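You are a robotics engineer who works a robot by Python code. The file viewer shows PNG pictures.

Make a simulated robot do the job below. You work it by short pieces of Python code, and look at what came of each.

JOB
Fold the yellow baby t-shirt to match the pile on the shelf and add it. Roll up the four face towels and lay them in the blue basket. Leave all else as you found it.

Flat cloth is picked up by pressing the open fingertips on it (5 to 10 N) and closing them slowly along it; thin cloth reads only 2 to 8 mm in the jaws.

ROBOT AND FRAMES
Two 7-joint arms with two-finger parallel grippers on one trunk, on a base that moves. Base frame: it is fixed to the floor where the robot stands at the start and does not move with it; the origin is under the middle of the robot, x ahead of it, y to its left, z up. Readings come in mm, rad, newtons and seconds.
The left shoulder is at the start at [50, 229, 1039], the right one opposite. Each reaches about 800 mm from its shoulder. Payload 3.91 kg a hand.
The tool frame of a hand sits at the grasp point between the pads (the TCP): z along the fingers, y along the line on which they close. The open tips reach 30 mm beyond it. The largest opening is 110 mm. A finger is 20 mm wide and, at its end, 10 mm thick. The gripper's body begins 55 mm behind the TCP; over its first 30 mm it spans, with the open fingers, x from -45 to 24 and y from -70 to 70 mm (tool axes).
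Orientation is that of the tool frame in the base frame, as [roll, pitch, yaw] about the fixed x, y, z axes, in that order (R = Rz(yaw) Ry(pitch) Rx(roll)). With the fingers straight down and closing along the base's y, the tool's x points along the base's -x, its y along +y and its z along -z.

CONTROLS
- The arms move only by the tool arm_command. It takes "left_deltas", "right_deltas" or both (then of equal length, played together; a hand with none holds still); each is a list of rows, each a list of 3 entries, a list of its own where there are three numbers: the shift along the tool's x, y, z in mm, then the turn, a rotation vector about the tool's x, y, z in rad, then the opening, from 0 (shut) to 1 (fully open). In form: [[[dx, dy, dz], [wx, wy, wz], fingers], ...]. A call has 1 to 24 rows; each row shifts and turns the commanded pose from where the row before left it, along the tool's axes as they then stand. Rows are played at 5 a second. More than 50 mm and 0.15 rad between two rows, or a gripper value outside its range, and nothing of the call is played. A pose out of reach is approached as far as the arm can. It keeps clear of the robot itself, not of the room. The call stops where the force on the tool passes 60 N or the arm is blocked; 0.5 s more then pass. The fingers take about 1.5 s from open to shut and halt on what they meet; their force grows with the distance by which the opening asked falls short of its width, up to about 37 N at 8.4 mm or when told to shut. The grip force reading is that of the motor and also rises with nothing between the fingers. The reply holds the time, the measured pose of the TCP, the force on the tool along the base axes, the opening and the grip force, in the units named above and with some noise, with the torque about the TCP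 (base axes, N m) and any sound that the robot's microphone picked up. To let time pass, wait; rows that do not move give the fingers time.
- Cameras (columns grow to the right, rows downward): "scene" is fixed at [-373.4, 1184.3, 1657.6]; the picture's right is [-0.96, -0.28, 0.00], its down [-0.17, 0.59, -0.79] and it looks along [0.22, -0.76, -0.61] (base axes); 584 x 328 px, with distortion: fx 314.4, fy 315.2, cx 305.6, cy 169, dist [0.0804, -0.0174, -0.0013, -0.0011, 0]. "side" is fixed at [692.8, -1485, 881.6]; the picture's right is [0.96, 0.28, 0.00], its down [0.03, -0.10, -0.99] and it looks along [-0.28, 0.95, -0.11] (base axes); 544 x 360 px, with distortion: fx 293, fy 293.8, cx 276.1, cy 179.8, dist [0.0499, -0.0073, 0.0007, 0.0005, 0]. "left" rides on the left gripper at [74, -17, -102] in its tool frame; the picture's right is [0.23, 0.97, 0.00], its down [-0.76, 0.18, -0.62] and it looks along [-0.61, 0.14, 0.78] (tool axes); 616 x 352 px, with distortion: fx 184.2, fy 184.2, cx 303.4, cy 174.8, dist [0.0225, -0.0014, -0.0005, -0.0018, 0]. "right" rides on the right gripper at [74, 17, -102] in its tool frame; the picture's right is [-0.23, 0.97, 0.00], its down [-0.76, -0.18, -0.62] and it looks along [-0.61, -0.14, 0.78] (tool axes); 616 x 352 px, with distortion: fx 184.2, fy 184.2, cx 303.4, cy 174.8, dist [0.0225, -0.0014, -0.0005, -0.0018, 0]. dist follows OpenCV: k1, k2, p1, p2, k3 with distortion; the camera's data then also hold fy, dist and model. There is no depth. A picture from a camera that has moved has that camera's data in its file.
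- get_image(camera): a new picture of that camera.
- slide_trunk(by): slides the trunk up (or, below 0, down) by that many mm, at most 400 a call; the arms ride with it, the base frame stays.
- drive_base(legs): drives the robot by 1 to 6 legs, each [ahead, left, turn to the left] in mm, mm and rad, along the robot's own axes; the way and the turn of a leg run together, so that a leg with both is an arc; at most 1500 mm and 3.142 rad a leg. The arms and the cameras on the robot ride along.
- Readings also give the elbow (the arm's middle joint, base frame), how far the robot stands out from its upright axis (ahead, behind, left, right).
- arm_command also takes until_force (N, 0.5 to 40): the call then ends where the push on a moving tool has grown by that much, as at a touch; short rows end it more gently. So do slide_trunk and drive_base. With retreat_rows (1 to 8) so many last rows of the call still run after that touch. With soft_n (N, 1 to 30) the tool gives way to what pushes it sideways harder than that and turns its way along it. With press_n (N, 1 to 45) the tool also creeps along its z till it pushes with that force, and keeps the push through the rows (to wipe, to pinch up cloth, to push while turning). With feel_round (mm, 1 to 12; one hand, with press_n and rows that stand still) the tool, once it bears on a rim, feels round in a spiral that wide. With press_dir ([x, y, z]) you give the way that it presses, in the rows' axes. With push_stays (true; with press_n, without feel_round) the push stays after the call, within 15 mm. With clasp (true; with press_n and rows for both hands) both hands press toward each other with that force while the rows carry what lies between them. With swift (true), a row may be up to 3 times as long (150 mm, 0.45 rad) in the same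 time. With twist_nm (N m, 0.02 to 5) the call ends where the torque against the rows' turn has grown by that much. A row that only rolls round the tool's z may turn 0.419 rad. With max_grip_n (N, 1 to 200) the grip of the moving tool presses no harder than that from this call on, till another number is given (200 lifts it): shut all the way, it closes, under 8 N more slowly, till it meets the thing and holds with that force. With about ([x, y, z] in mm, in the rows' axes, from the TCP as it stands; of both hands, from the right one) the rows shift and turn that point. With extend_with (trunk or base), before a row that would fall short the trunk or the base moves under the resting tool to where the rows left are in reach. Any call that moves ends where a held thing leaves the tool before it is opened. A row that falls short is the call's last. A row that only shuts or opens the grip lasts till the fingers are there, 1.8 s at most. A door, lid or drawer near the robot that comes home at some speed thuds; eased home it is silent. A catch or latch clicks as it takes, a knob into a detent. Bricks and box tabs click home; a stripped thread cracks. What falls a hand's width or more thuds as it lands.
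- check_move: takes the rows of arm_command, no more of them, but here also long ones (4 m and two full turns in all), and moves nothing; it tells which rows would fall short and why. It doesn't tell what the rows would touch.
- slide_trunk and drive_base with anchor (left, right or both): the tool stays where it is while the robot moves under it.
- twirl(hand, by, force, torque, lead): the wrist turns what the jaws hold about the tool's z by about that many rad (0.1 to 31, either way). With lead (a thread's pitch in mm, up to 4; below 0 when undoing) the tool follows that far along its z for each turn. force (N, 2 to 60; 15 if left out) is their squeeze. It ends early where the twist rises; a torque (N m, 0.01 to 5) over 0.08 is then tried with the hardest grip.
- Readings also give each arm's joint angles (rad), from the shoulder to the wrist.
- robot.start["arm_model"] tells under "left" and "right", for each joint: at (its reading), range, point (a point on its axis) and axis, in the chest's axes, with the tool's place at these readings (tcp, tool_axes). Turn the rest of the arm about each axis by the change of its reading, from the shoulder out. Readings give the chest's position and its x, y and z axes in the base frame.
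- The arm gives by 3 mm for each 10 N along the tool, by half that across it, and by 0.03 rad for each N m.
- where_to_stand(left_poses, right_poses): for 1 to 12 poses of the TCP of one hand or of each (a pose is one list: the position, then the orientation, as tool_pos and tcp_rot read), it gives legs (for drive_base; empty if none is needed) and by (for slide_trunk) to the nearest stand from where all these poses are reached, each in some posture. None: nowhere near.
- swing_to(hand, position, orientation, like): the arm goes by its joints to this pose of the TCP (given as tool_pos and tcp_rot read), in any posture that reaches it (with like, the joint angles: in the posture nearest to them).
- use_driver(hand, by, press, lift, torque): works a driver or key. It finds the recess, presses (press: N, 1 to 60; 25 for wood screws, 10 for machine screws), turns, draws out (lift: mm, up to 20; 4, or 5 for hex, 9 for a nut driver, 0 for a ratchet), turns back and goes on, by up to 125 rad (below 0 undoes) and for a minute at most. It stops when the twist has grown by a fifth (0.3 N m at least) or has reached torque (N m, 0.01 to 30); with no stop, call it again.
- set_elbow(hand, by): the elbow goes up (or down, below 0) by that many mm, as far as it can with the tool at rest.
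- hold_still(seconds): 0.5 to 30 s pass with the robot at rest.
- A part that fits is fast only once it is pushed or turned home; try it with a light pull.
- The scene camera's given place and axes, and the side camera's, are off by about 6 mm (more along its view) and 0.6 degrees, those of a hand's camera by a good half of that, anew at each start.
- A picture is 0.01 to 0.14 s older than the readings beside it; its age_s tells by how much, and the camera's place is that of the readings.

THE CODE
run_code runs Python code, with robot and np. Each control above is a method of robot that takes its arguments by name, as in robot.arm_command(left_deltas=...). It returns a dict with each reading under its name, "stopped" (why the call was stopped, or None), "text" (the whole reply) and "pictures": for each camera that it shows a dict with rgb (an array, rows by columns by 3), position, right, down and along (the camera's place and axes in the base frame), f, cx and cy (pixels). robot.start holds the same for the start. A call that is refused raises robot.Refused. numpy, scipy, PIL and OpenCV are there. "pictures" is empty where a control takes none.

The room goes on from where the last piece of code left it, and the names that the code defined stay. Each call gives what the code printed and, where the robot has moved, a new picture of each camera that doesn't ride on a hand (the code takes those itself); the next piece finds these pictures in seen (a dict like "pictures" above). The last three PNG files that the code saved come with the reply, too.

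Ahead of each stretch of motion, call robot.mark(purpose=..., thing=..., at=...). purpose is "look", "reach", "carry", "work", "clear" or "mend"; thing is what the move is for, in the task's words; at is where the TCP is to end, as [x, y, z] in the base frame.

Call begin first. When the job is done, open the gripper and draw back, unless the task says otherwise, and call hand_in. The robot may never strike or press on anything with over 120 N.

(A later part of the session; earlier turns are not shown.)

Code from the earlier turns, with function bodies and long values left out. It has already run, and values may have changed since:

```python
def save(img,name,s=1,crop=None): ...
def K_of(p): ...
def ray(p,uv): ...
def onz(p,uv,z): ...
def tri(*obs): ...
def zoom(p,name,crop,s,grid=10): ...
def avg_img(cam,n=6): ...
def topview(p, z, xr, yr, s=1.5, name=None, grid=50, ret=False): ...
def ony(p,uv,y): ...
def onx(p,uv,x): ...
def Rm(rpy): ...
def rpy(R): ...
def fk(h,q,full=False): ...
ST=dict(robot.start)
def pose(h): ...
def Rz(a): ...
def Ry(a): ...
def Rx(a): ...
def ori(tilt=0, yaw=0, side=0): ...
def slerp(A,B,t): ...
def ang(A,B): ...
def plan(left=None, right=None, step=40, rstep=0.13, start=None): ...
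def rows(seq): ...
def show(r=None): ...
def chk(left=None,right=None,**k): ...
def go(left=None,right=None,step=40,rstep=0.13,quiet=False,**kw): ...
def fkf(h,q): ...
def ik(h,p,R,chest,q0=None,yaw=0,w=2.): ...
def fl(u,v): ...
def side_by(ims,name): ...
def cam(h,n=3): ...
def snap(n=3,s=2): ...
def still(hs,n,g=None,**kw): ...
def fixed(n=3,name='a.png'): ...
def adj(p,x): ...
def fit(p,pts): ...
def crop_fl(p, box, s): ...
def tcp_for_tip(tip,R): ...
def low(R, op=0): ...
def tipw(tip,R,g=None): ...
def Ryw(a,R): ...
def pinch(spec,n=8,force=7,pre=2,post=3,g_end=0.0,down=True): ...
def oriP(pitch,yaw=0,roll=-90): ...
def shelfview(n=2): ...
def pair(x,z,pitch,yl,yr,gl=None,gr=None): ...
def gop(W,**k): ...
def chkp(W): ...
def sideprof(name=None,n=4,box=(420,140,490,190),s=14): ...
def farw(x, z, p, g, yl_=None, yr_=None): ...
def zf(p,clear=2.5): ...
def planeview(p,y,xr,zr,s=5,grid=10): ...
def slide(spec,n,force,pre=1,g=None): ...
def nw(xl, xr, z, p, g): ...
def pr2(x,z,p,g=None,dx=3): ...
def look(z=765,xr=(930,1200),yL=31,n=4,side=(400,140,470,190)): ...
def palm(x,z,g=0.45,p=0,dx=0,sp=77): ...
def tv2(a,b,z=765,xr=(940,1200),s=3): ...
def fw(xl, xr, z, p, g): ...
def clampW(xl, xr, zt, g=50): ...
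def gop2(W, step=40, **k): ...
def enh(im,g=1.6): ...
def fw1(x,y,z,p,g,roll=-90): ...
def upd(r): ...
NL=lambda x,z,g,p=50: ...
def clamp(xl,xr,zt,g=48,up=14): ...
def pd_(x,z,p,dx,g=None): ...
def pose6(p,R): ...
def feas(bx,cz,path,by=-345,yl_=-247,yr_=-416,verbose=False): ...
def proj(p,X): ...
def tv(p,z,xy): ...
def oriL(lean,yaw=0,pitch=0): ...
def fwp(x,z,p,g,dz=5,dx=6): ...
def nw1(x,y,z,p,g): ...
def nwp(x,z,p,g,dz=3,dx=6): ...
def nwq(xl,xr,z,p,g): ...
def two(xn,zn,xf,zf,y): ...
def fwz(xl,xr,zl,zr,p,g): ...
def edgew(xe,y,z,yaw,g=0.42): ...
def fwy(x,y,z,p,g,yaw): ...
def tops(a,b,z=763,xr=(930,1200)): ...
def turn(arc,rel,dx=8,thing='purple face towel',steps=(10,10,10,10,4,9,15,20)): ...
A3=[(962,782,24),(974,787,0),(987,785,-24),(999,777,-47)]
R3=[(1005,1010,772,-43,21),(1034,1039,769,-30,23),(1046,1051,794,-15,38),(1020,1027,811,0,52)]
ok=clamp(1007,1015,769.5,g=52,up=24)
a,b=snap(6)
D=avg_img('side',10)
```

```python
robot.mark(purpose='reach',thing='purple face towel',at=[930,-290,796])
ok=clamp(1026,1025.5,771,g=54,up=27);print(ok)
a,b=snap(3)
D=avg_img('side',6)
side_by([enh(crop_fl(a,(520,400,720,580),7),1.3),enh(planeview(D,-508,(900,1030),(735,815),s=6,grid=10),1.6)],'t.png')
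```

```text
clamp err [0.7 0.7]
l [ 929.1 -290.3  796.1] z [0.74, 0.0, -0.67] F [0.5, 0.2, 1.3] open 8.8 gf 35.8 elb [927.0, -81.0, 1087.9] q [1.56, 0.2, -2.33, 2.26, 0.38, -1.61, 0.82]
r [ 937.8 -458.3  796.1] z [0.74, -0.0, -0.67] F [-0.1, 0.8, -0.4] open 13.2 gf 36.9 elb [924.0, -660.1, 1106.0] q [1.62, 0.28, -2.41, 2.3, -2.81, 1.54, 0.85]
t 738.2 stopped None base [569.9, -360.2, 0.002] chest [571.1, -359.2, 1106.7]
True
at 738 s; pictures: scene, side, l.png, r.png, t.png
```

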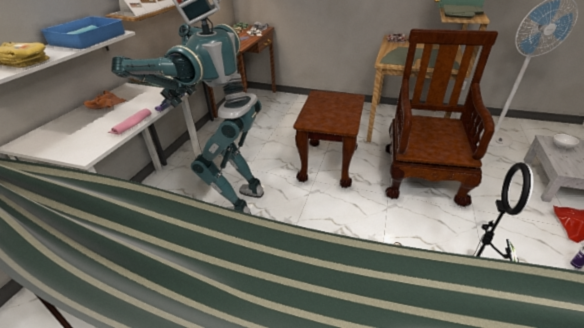

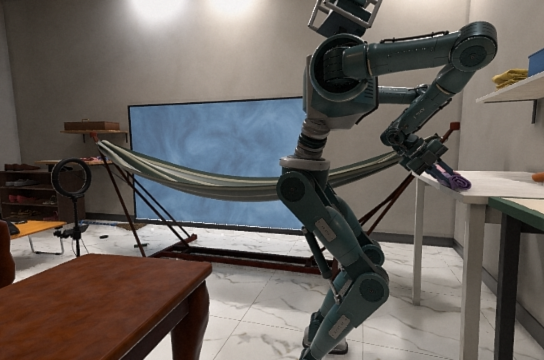

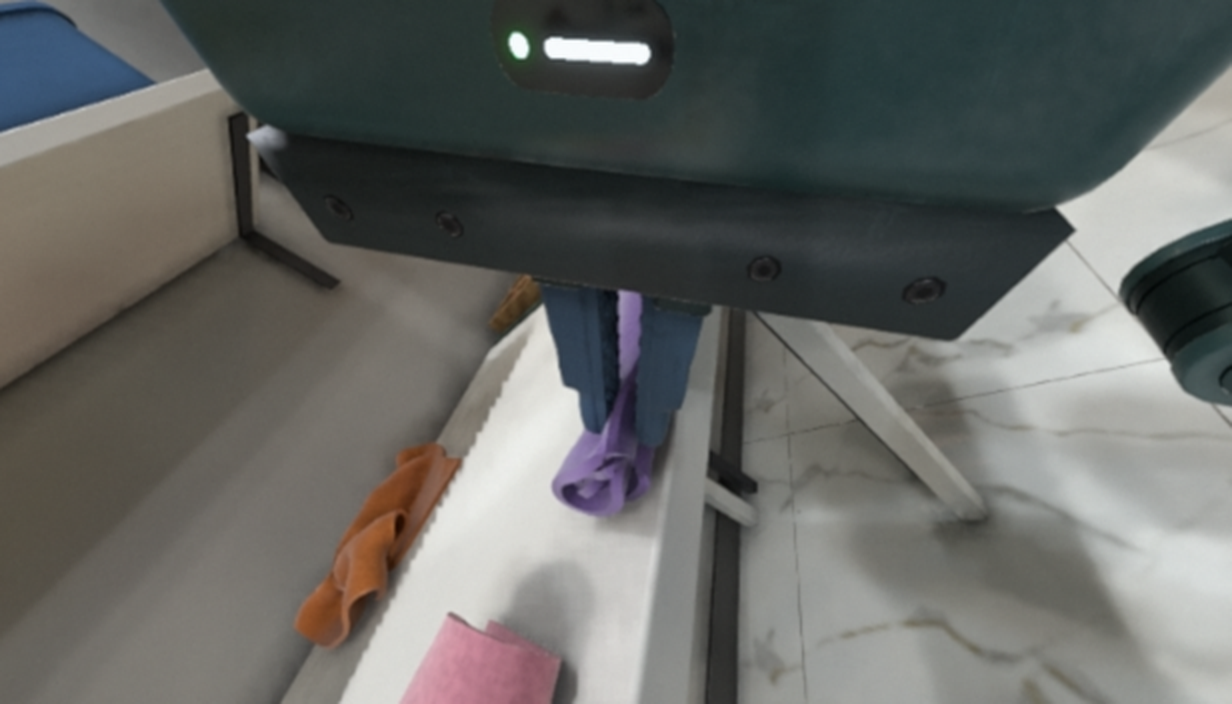

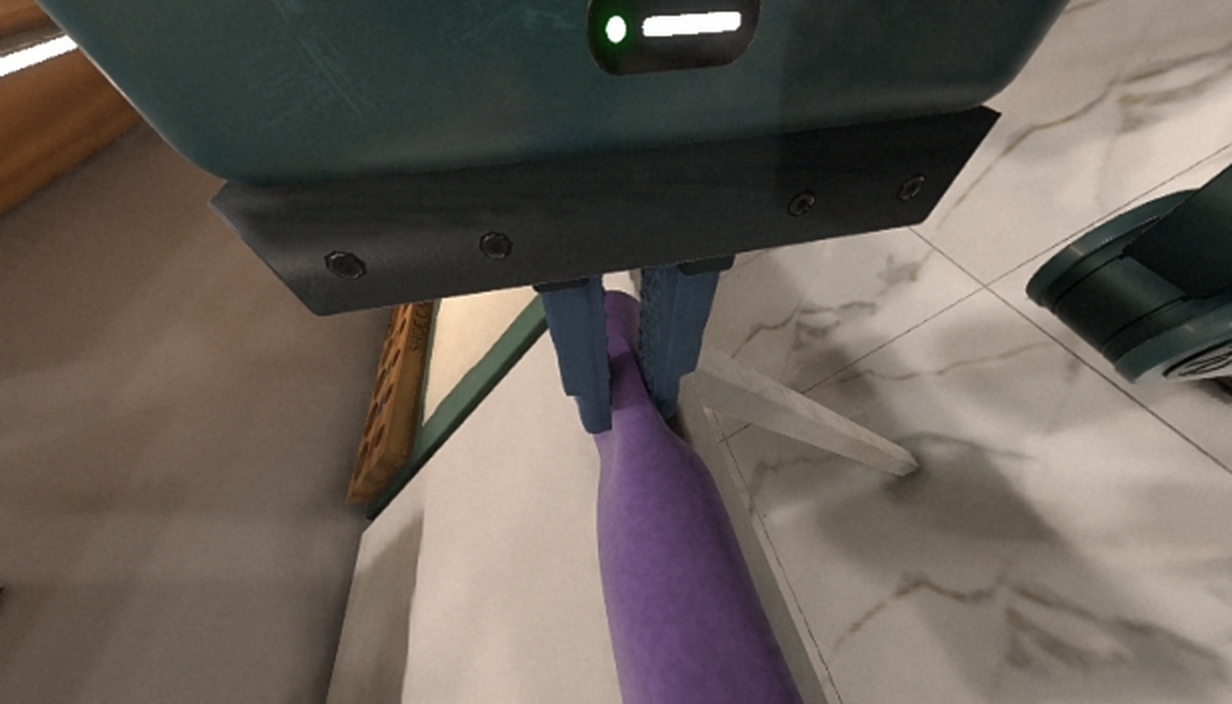

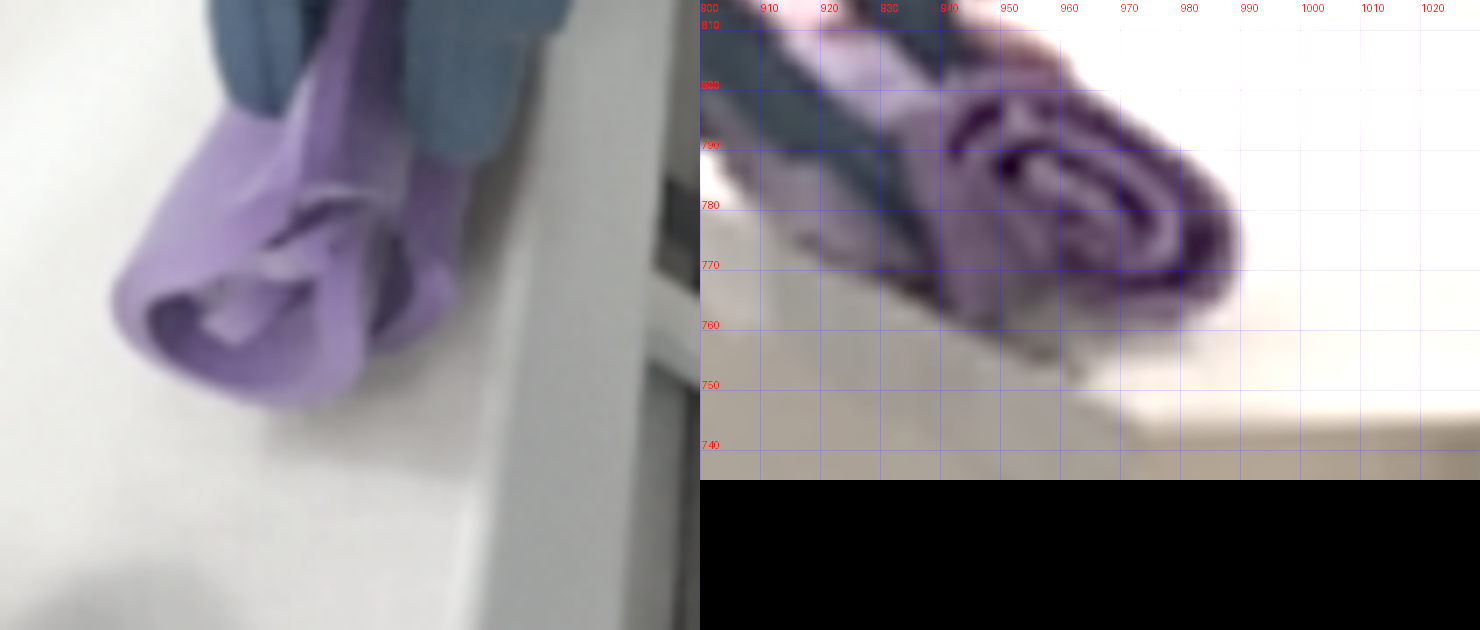

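```python
robot.mark(purpose='carry',thing='purple face towel',at=[1250,-243,1180])
W=[pr2(960,795,46,0,7),pr2(990,900,44,0,7),pr2(1030,1160,40,0,7)]
chkp(W)
gop(W,step=[10,28,40])
a,b=snap(2)
print(ST['left_opening'],ST['right_opening'])
```

```text
every row is in reach
left rows 14 err [-0.9  0.8 -0.3] ang 0.011
right rows 14 err [ 0.1 -0.7  0.2] ang 0.005
l [1009.8 -289.2 1182.7] z [0.65, -0.0, -0.76] F [0.1, -0.8, 1.3] open 8.8 gf 35.6 elb [826.0, 4.0, 1297.3] q [2.32, 0.51, -1.64, 1.93, 1.59, -1.52, -0.15]
r [1017.8 -459.7 1183.2] z [0.64, 0.0, -0.77] F [0.3, 1.9, -0.3] open 13.2 gf 36.3 elb [794.1, -743.0, 1314.0] q [2.47, 0.59, -1.82, 1.95, -1.47, 1.38, -0.23]
t 741.5 stopped None base [569.9, -360.2, 0.002] chest [571.1, -359.2, 1106.8]
8.8 13.2
at 742 s; pictures: scene, side, l.png, r.png
```

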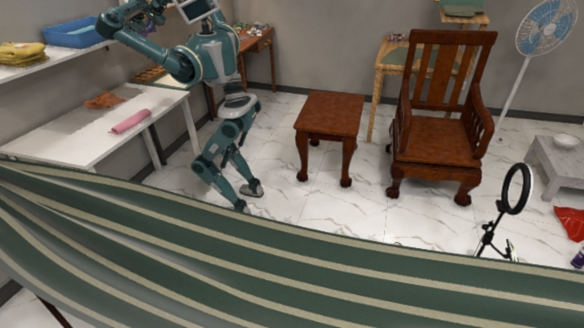

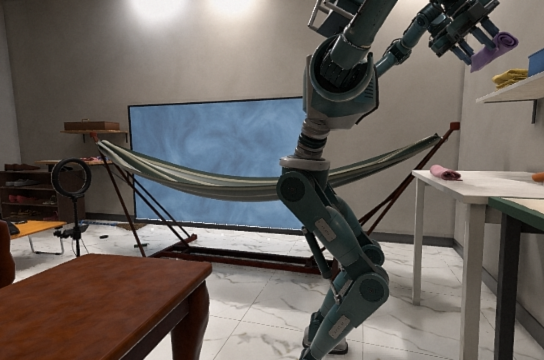

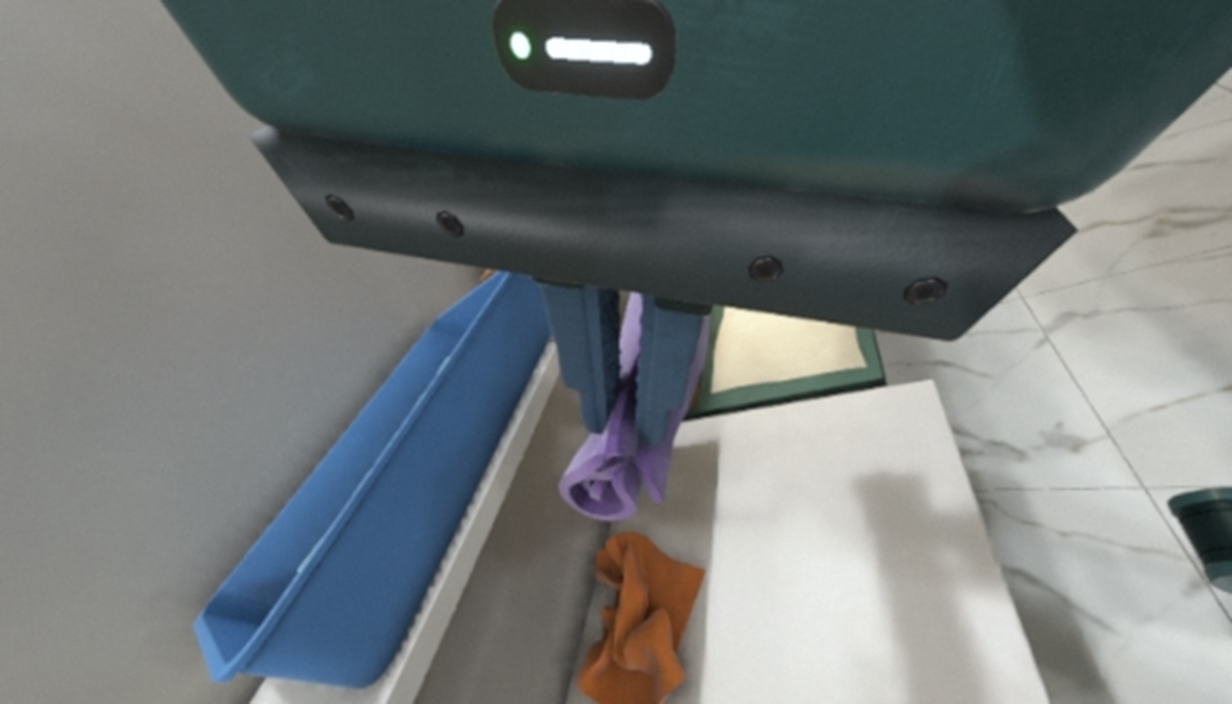

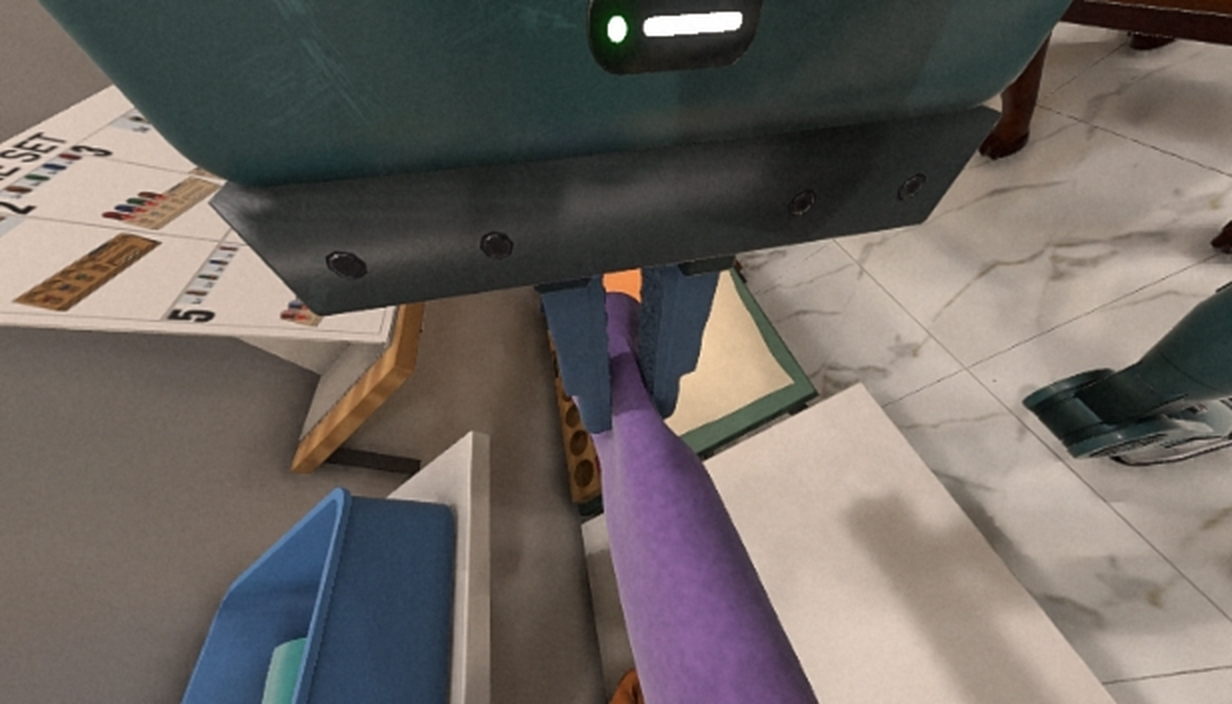

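```python
upd(robot.slide_trunk(by=130))
upd(robot.drive_base(legs=[[170,40,0]]));show()
yl,yr=-243,-412
W=[pr2(1262,1275,18,0,7),pr2(1281,1215,6,0,7)]
chkp(W)
if ST['stopped'] is None:
    gop(W,step=[25,20])
a,b=snap(3)
```

```text
l [1176.5 -246.5 1311.7] z [0.65, -0.0, -0.76] F [0.6, -0.8, 0.9] open 8.8 gf 35.7 elb [989.9, 45.9, 1427.2] q [2.33, 0.51, -1.64, 1.93, 1.6, -1.51, -0.15]
r [1185.2 -417.1 1312.2] z [0.64, 0.01, -0.77] F [0.1, 1.7, -0.3] open 13.2 gf 37.1 elb [960.0, -701.1, 1444.9] q [2.48, 0.58, -1.83, 1.96, -1.46, 1.37, -0.23]
t 745.5 stopped None base [739.1, -318.3, 0.006] chest [738.2, -318.3, 1236.2]
every row is in reach
left rows 8 err [-0.7 -0.6  0.6] ang 0.01
right rows 8 err [-1.3  0.8  0.5] ang 0.007
l [1277.2 -243.6 1245.4] z [0.11, -0.0, -0.99] F [0.2, -0.2, 1.0] open 8.4 gf 34.1 elb [1059.0, -24.9, 1370.0] q [2.03, 0.26, -1.68, 1.16, 1.89, -1.69, -0.69]
r [1283.6 -411.2 1245.3] z [0.11, -0.0, -0.99] F [-0.2, 0.9, 0.0] open 11.9 gf 32.7 elb [1050.1, -619.0, 1389.0] q [2.12, 0.3, -1.84, 1.17, -1.14, 1.61, -0.74]
t 747.6 stopped None base [739.4, -318.2, 0.006] chest [737.6, -318.3, 1235.8]
at 748 s; pictures: scene, side, l.png, r.png
```

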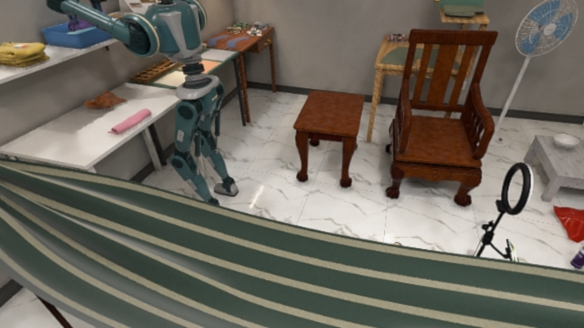

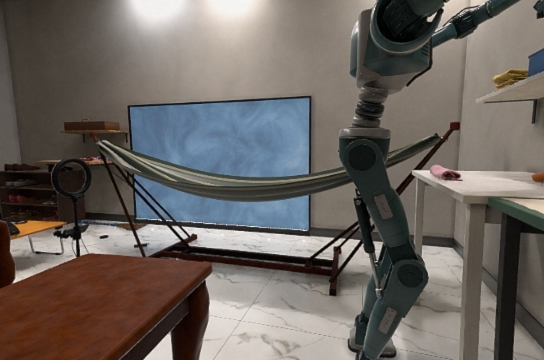

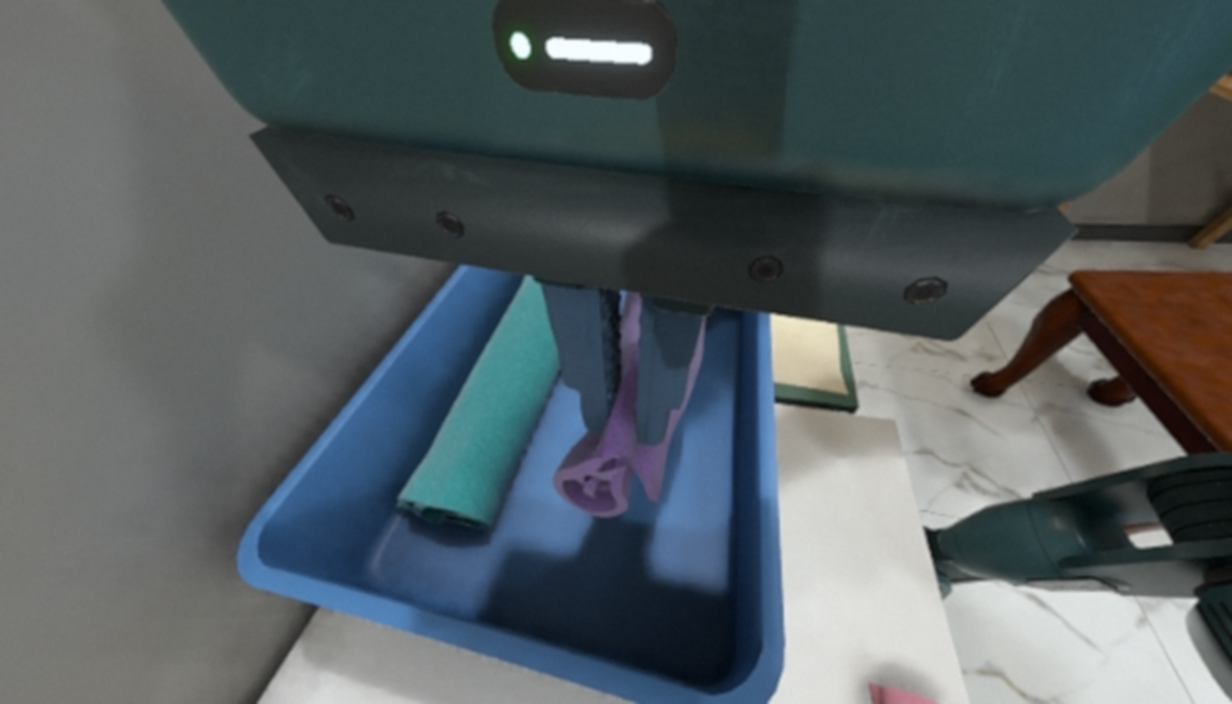

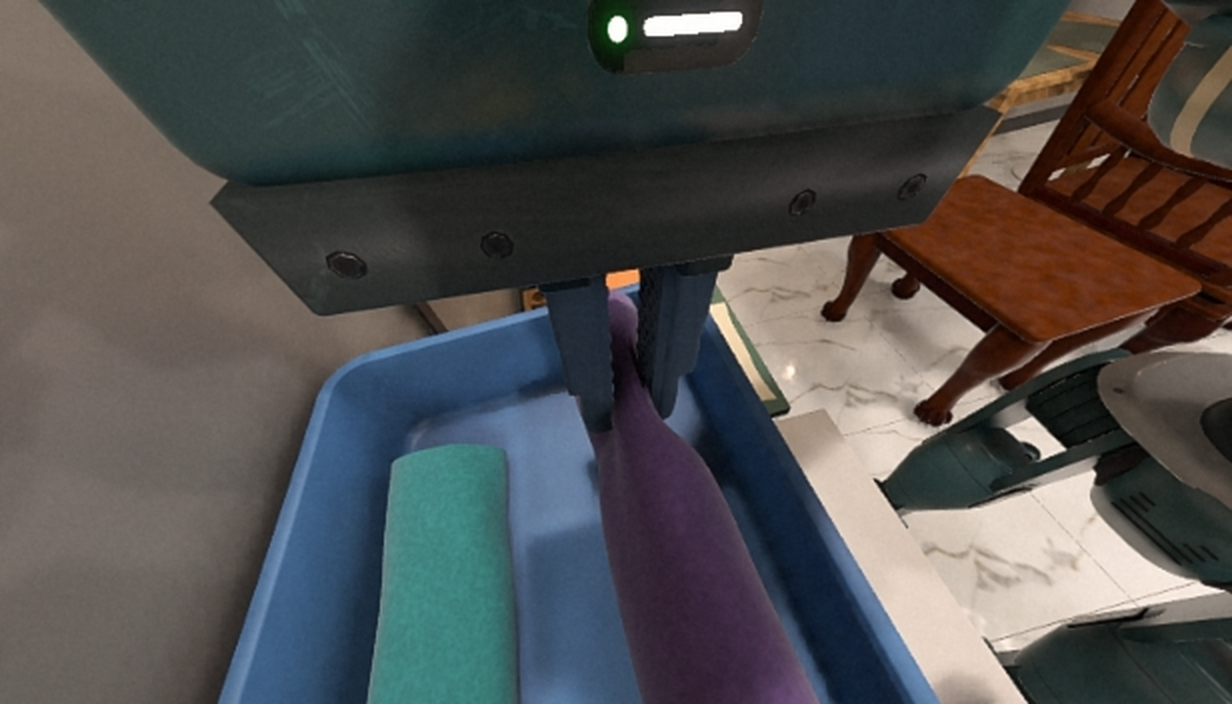

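```python
a,b=snap(6)
side_by([enh(planeview(a,-213,(1230,1340),(1140,1250),s=6,grid=10),1.4),enh(crop_fl(a,(520,400,720,580),7),1.3)],'t.png')
print('near floor edge L',onz(a,fl(731,520),1119),onz(a,fl(730,660),1119),'rim inner',onz(a,fl(757,450),1193),onz(a,fl(762,620),1193),'teal back',onz(a,fl(492,527),1130),onz(a,fl(555,385),1130))
print('R rim inner',onz(b,fl(770,440),1193),onz(b,fl(915,690),1193),'teal',onz(b,fl(507,460),1130),onz(b,fl(519,690),1130))
```

```text
near floor edge L [1230.3 -242.  1119. ] [1228.3 -181.2 1119. ] rim inner [1228.1 -249.6 1193. ] [1226.5 -190.6 1193. ] teal back [1360.6 -208.4 1130. ] [1358.7 -307.3 1130. ]
R rim inner [1232.  -389.2 1193. ] [1228.8 -308.3 1193. ] teal [1368.4 -443.3 1130. ] [1366.4 -333.3 1130. ]
at 748 s; pictures: l.png, r.png, t.png
```

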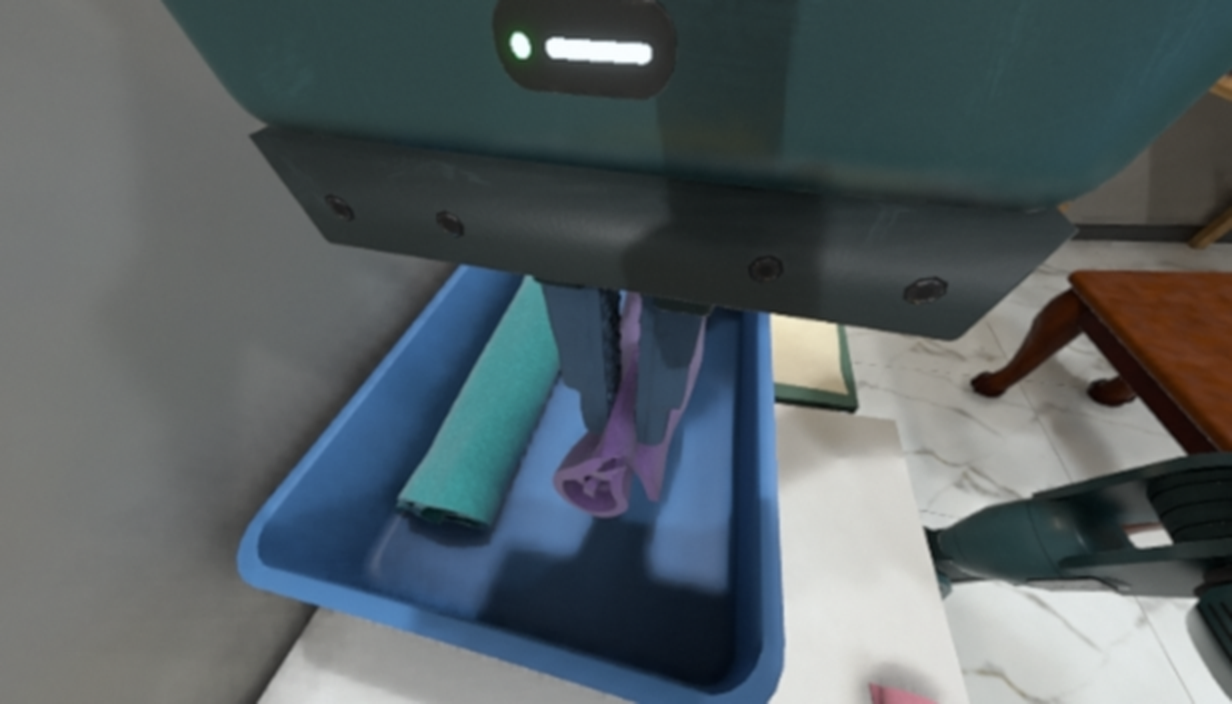

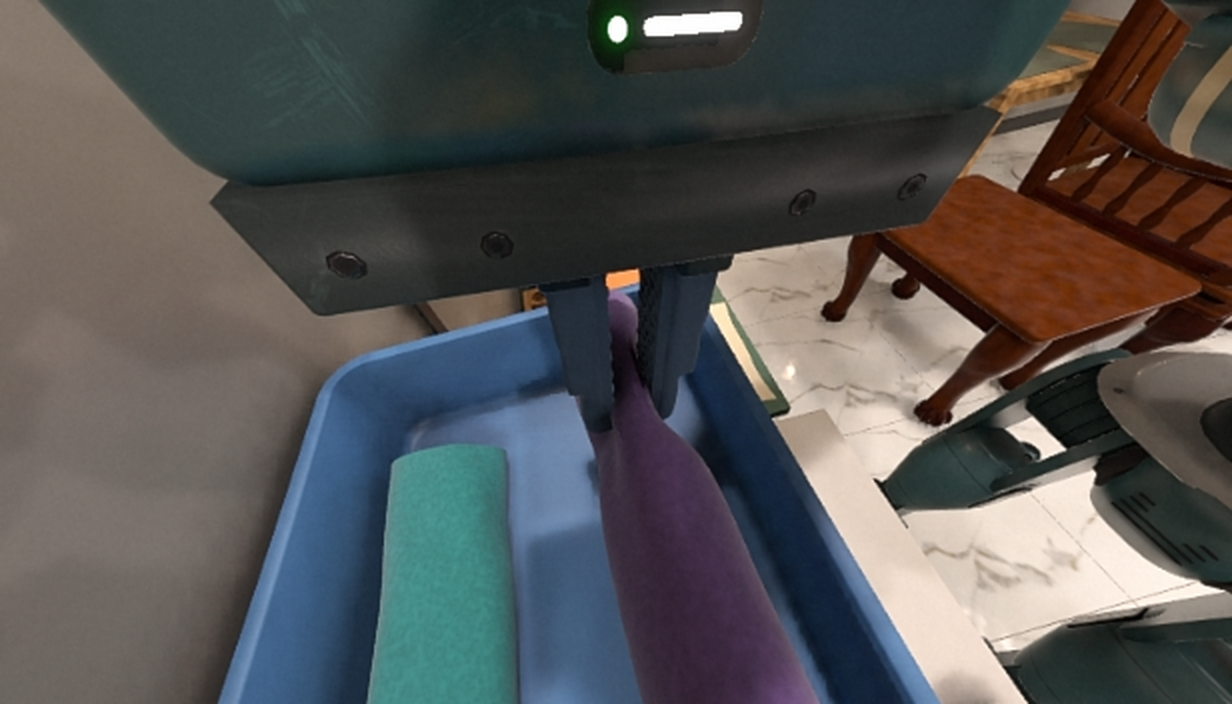

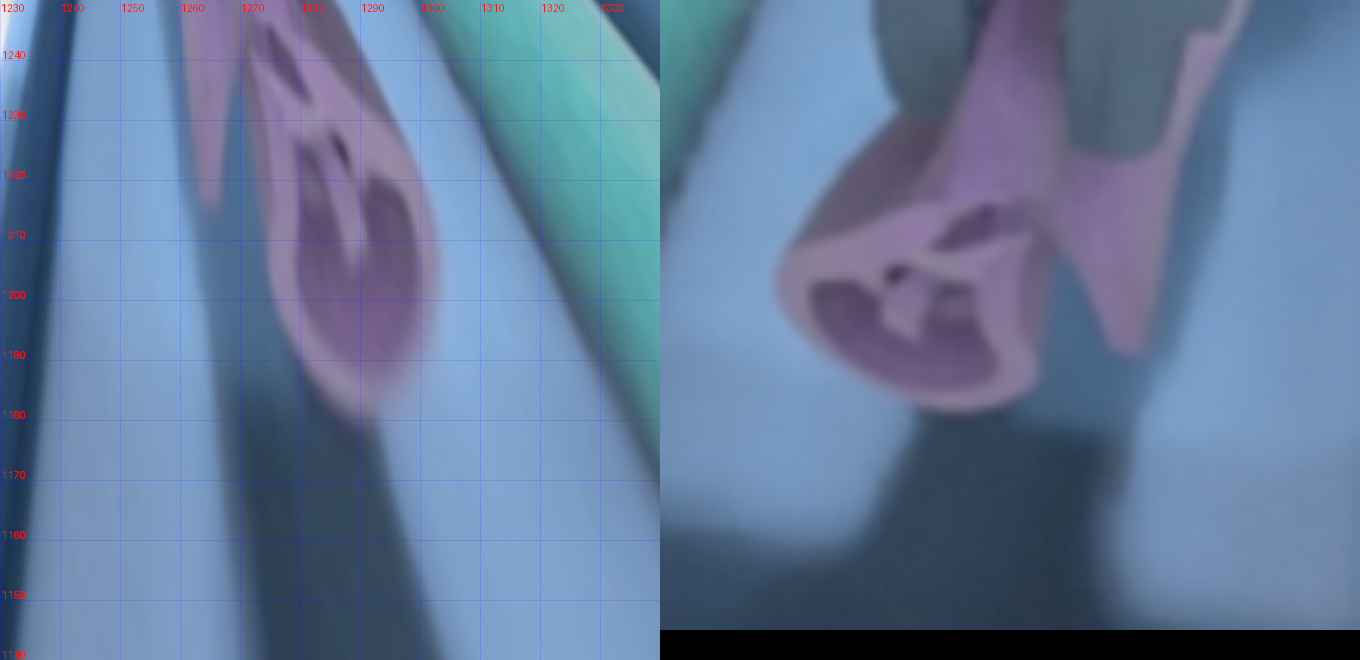

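```python
robot.mark(purpose='carry',thing='purple face towel',at=[1251,-243,1170])
W=[pr2(1270,1160,3,0,6),pr2(1264,1150,2,0,6),pr2(1256,1143,0,0,6),pr2(1250.5,1139,0,0,6)]
chkp(W)
gop(W,step=[16,6,6,4])
a,b=snap(3)
```

```text
every row is in reach
left rows 10 err [-0.2  0.3  1.7] ang 0.005
right rows 10 err [0.8 0.1 2.6] ang 0.007
l [1250.3 -242.7 1170.7] z [-0.0, 0.0, -1.0] F [1.1, -2.0, 4.3] open 8.1 gf 33.8 elb [1067.9, -6.1, 1338.1] q [1.92, 0.33, -1.72, 1.33, 1.91, -1.63, -0.6]
r [1257.3 -411.9 1171.6] z [0.01, 0.0, -1.0] F [0.8, 2.4, 4.9] open 11.0 gf 30.1 elb [1058.1, -638.0, 1364.0] q [2.04, 0.36, -1.9, 1.35, -1.12, 1.53, -0.66]
t 750.1 stopped None base [739.5, -318.2, 0.006] chest [737.5, -318.4, 1236.7]
at 750 s; pictures: scene, side, l.png, r.png
```

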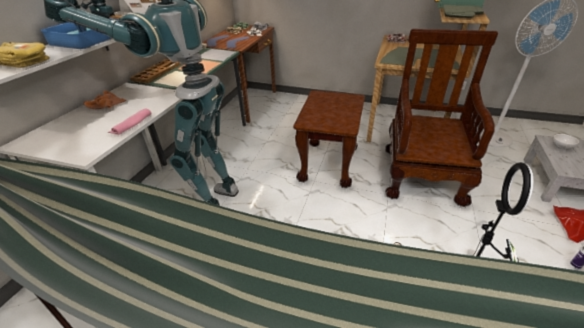

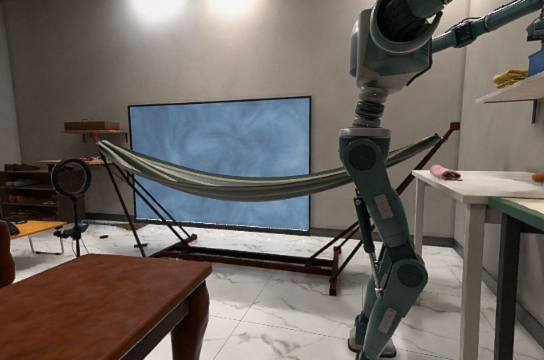

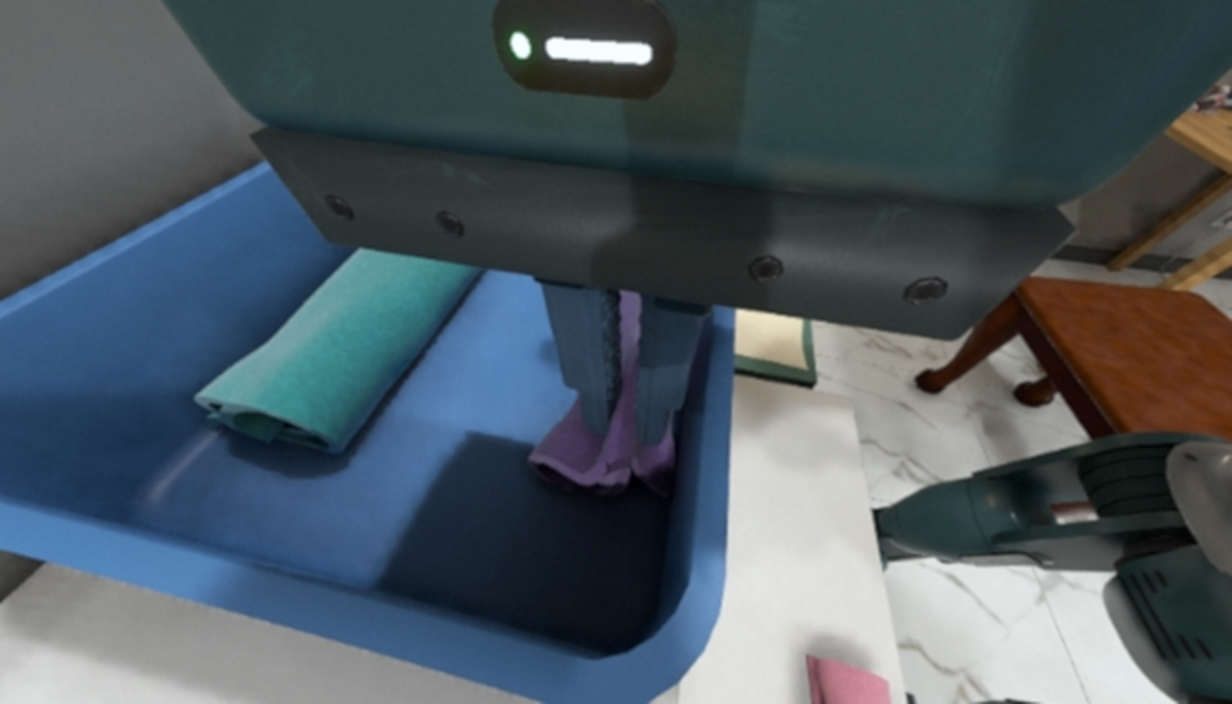

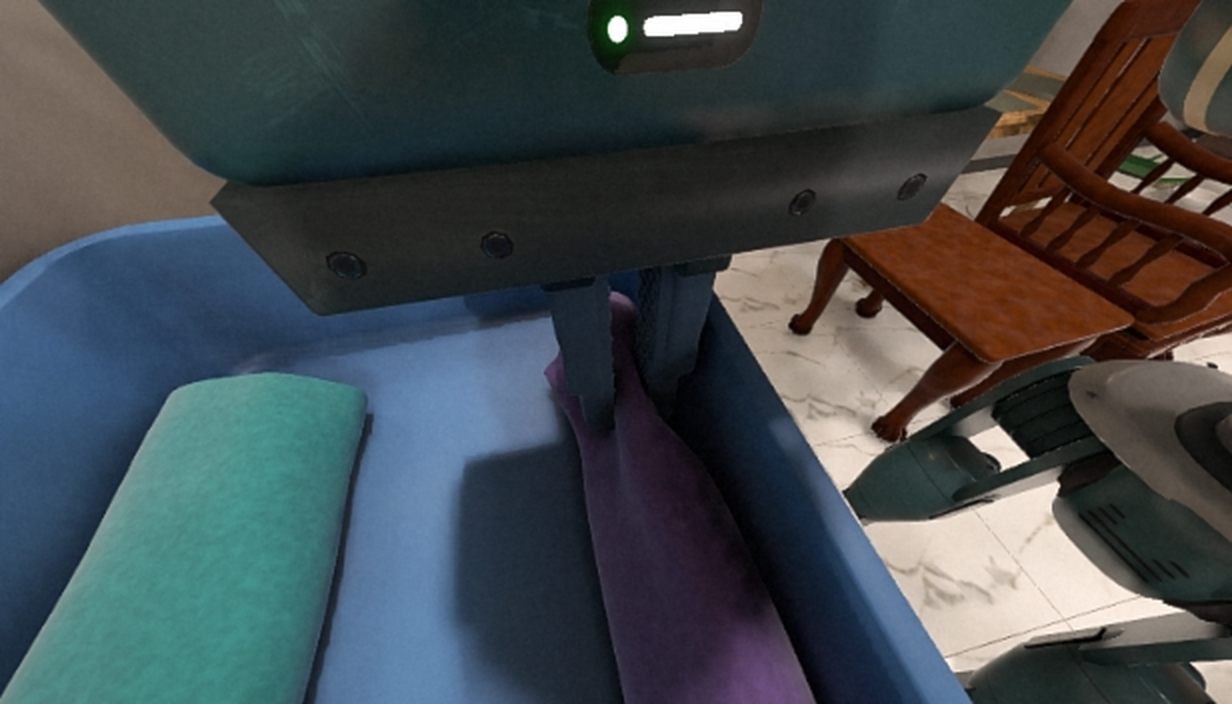

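```python
a,b=snap(10)
side_by([enh(crop_fl(a,(500,390,720,540),7),2.3),enh(crop_fl(b,(500,260,860,700),3.2),2.6)],'t.png')
```

```text
at 750 s; pictures: l.png, r.png, t.png
```

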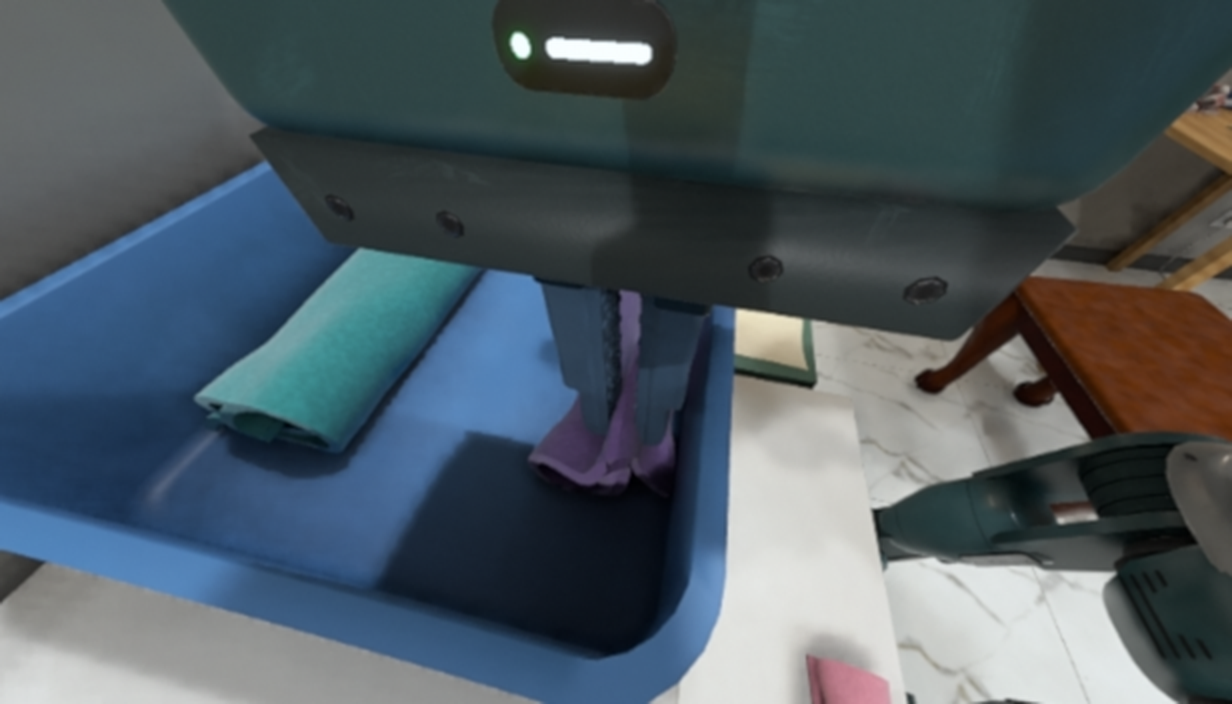

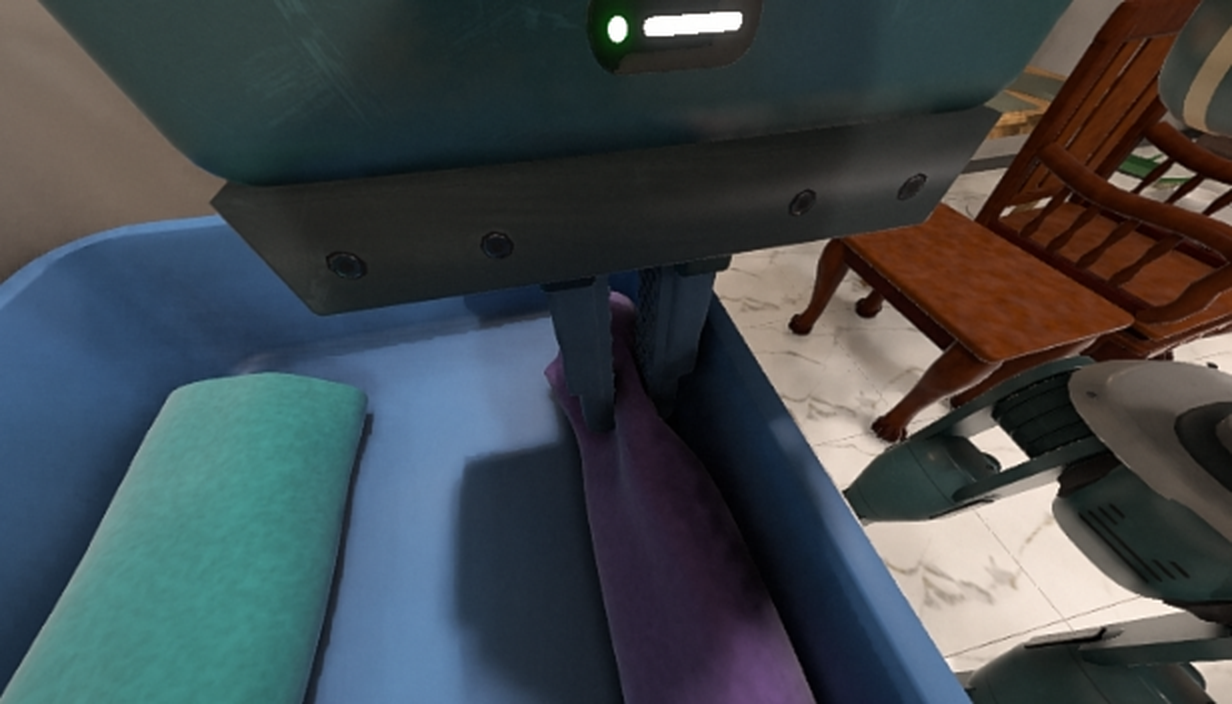

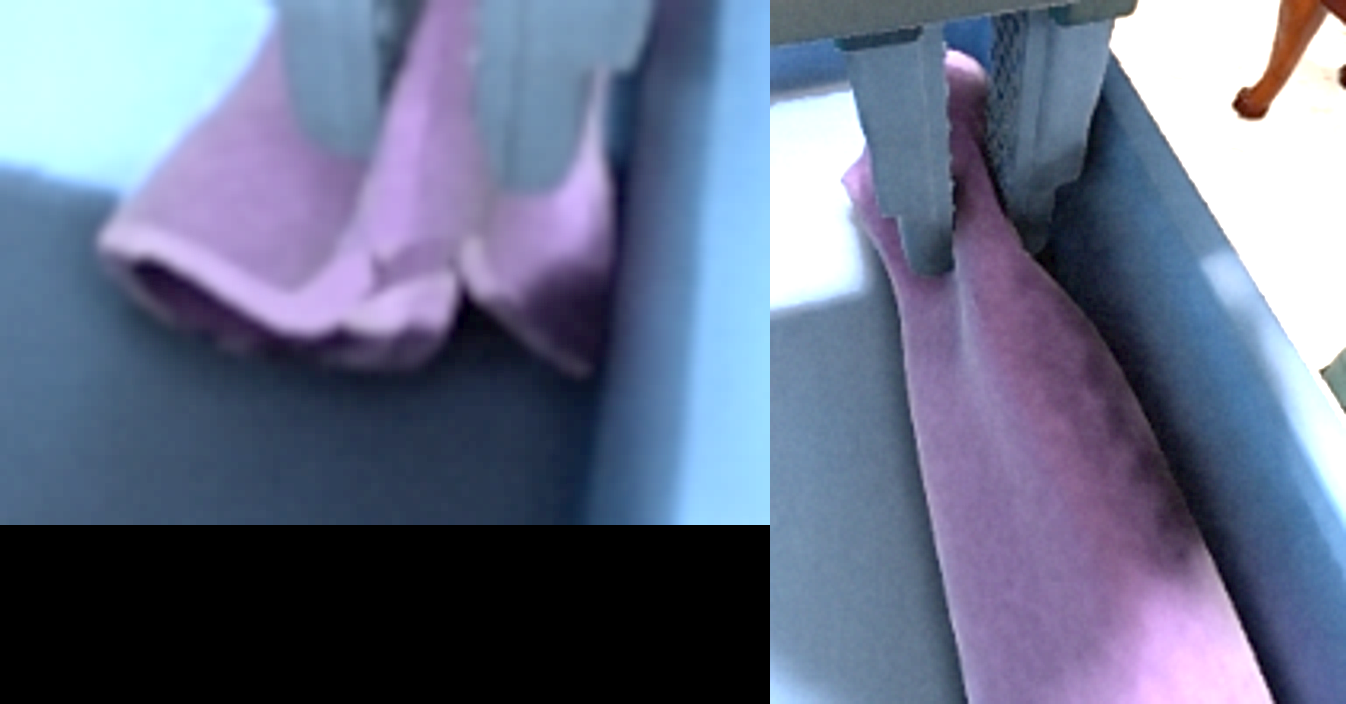

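```python
robot.mark(purpose='clear',thing='purple face towel',at=[1262,-243,1240])
W=[nwq(1247,1252.5,1145,0,15),nwq(1246.5,1252,1149,0,27),nwq(1246,1251.5,1172,0,29),nwq(1247,1253,1215,0,30)]
chkp(W)
gop(W,step=[3,3,6,15])
a,b=snap(6)
side_by([enh(crop_fl(a,(520,380,760,600),6),2.0),enh(crop_fl(b,(500,260,900,700),3.2),2.3)],'t.png')
```

```text
every row is in reach
left rows 13 err [-0.7  0.2 -1.7] ang 0.01
right rows 13 err [ 0.2 -1.2 -2.3] ang 0.013
l [1261.3 -242.8 1243.3] z [-0.01, 0.01, -1.0] F [0.2, 0.7, 1.2] open 29.7 gf 0.1 elb [1061.8, -29.9, 1367.1] q [2.02, 0.25, -1.68, 1.12, 1.96, -1.78, -0.69]
r [1268.2 -413.2 1242.7] z [-0.01, 0.0, -1.0] F [0.0, 0.0, -0.3] open 30.4 gf 0.1 elb [1054.1, -615.9, 1384.0] q [2.1, 0.29, -1.83, 1.13, -1.06, 1.71, -0.76]
t 754.1 stopped None base [739.5, -318.2, 0.006] chest [738.0, -318.1, 1235.8]
at 754 s; pictures: scene, side, l.png, r.png, t.png
```

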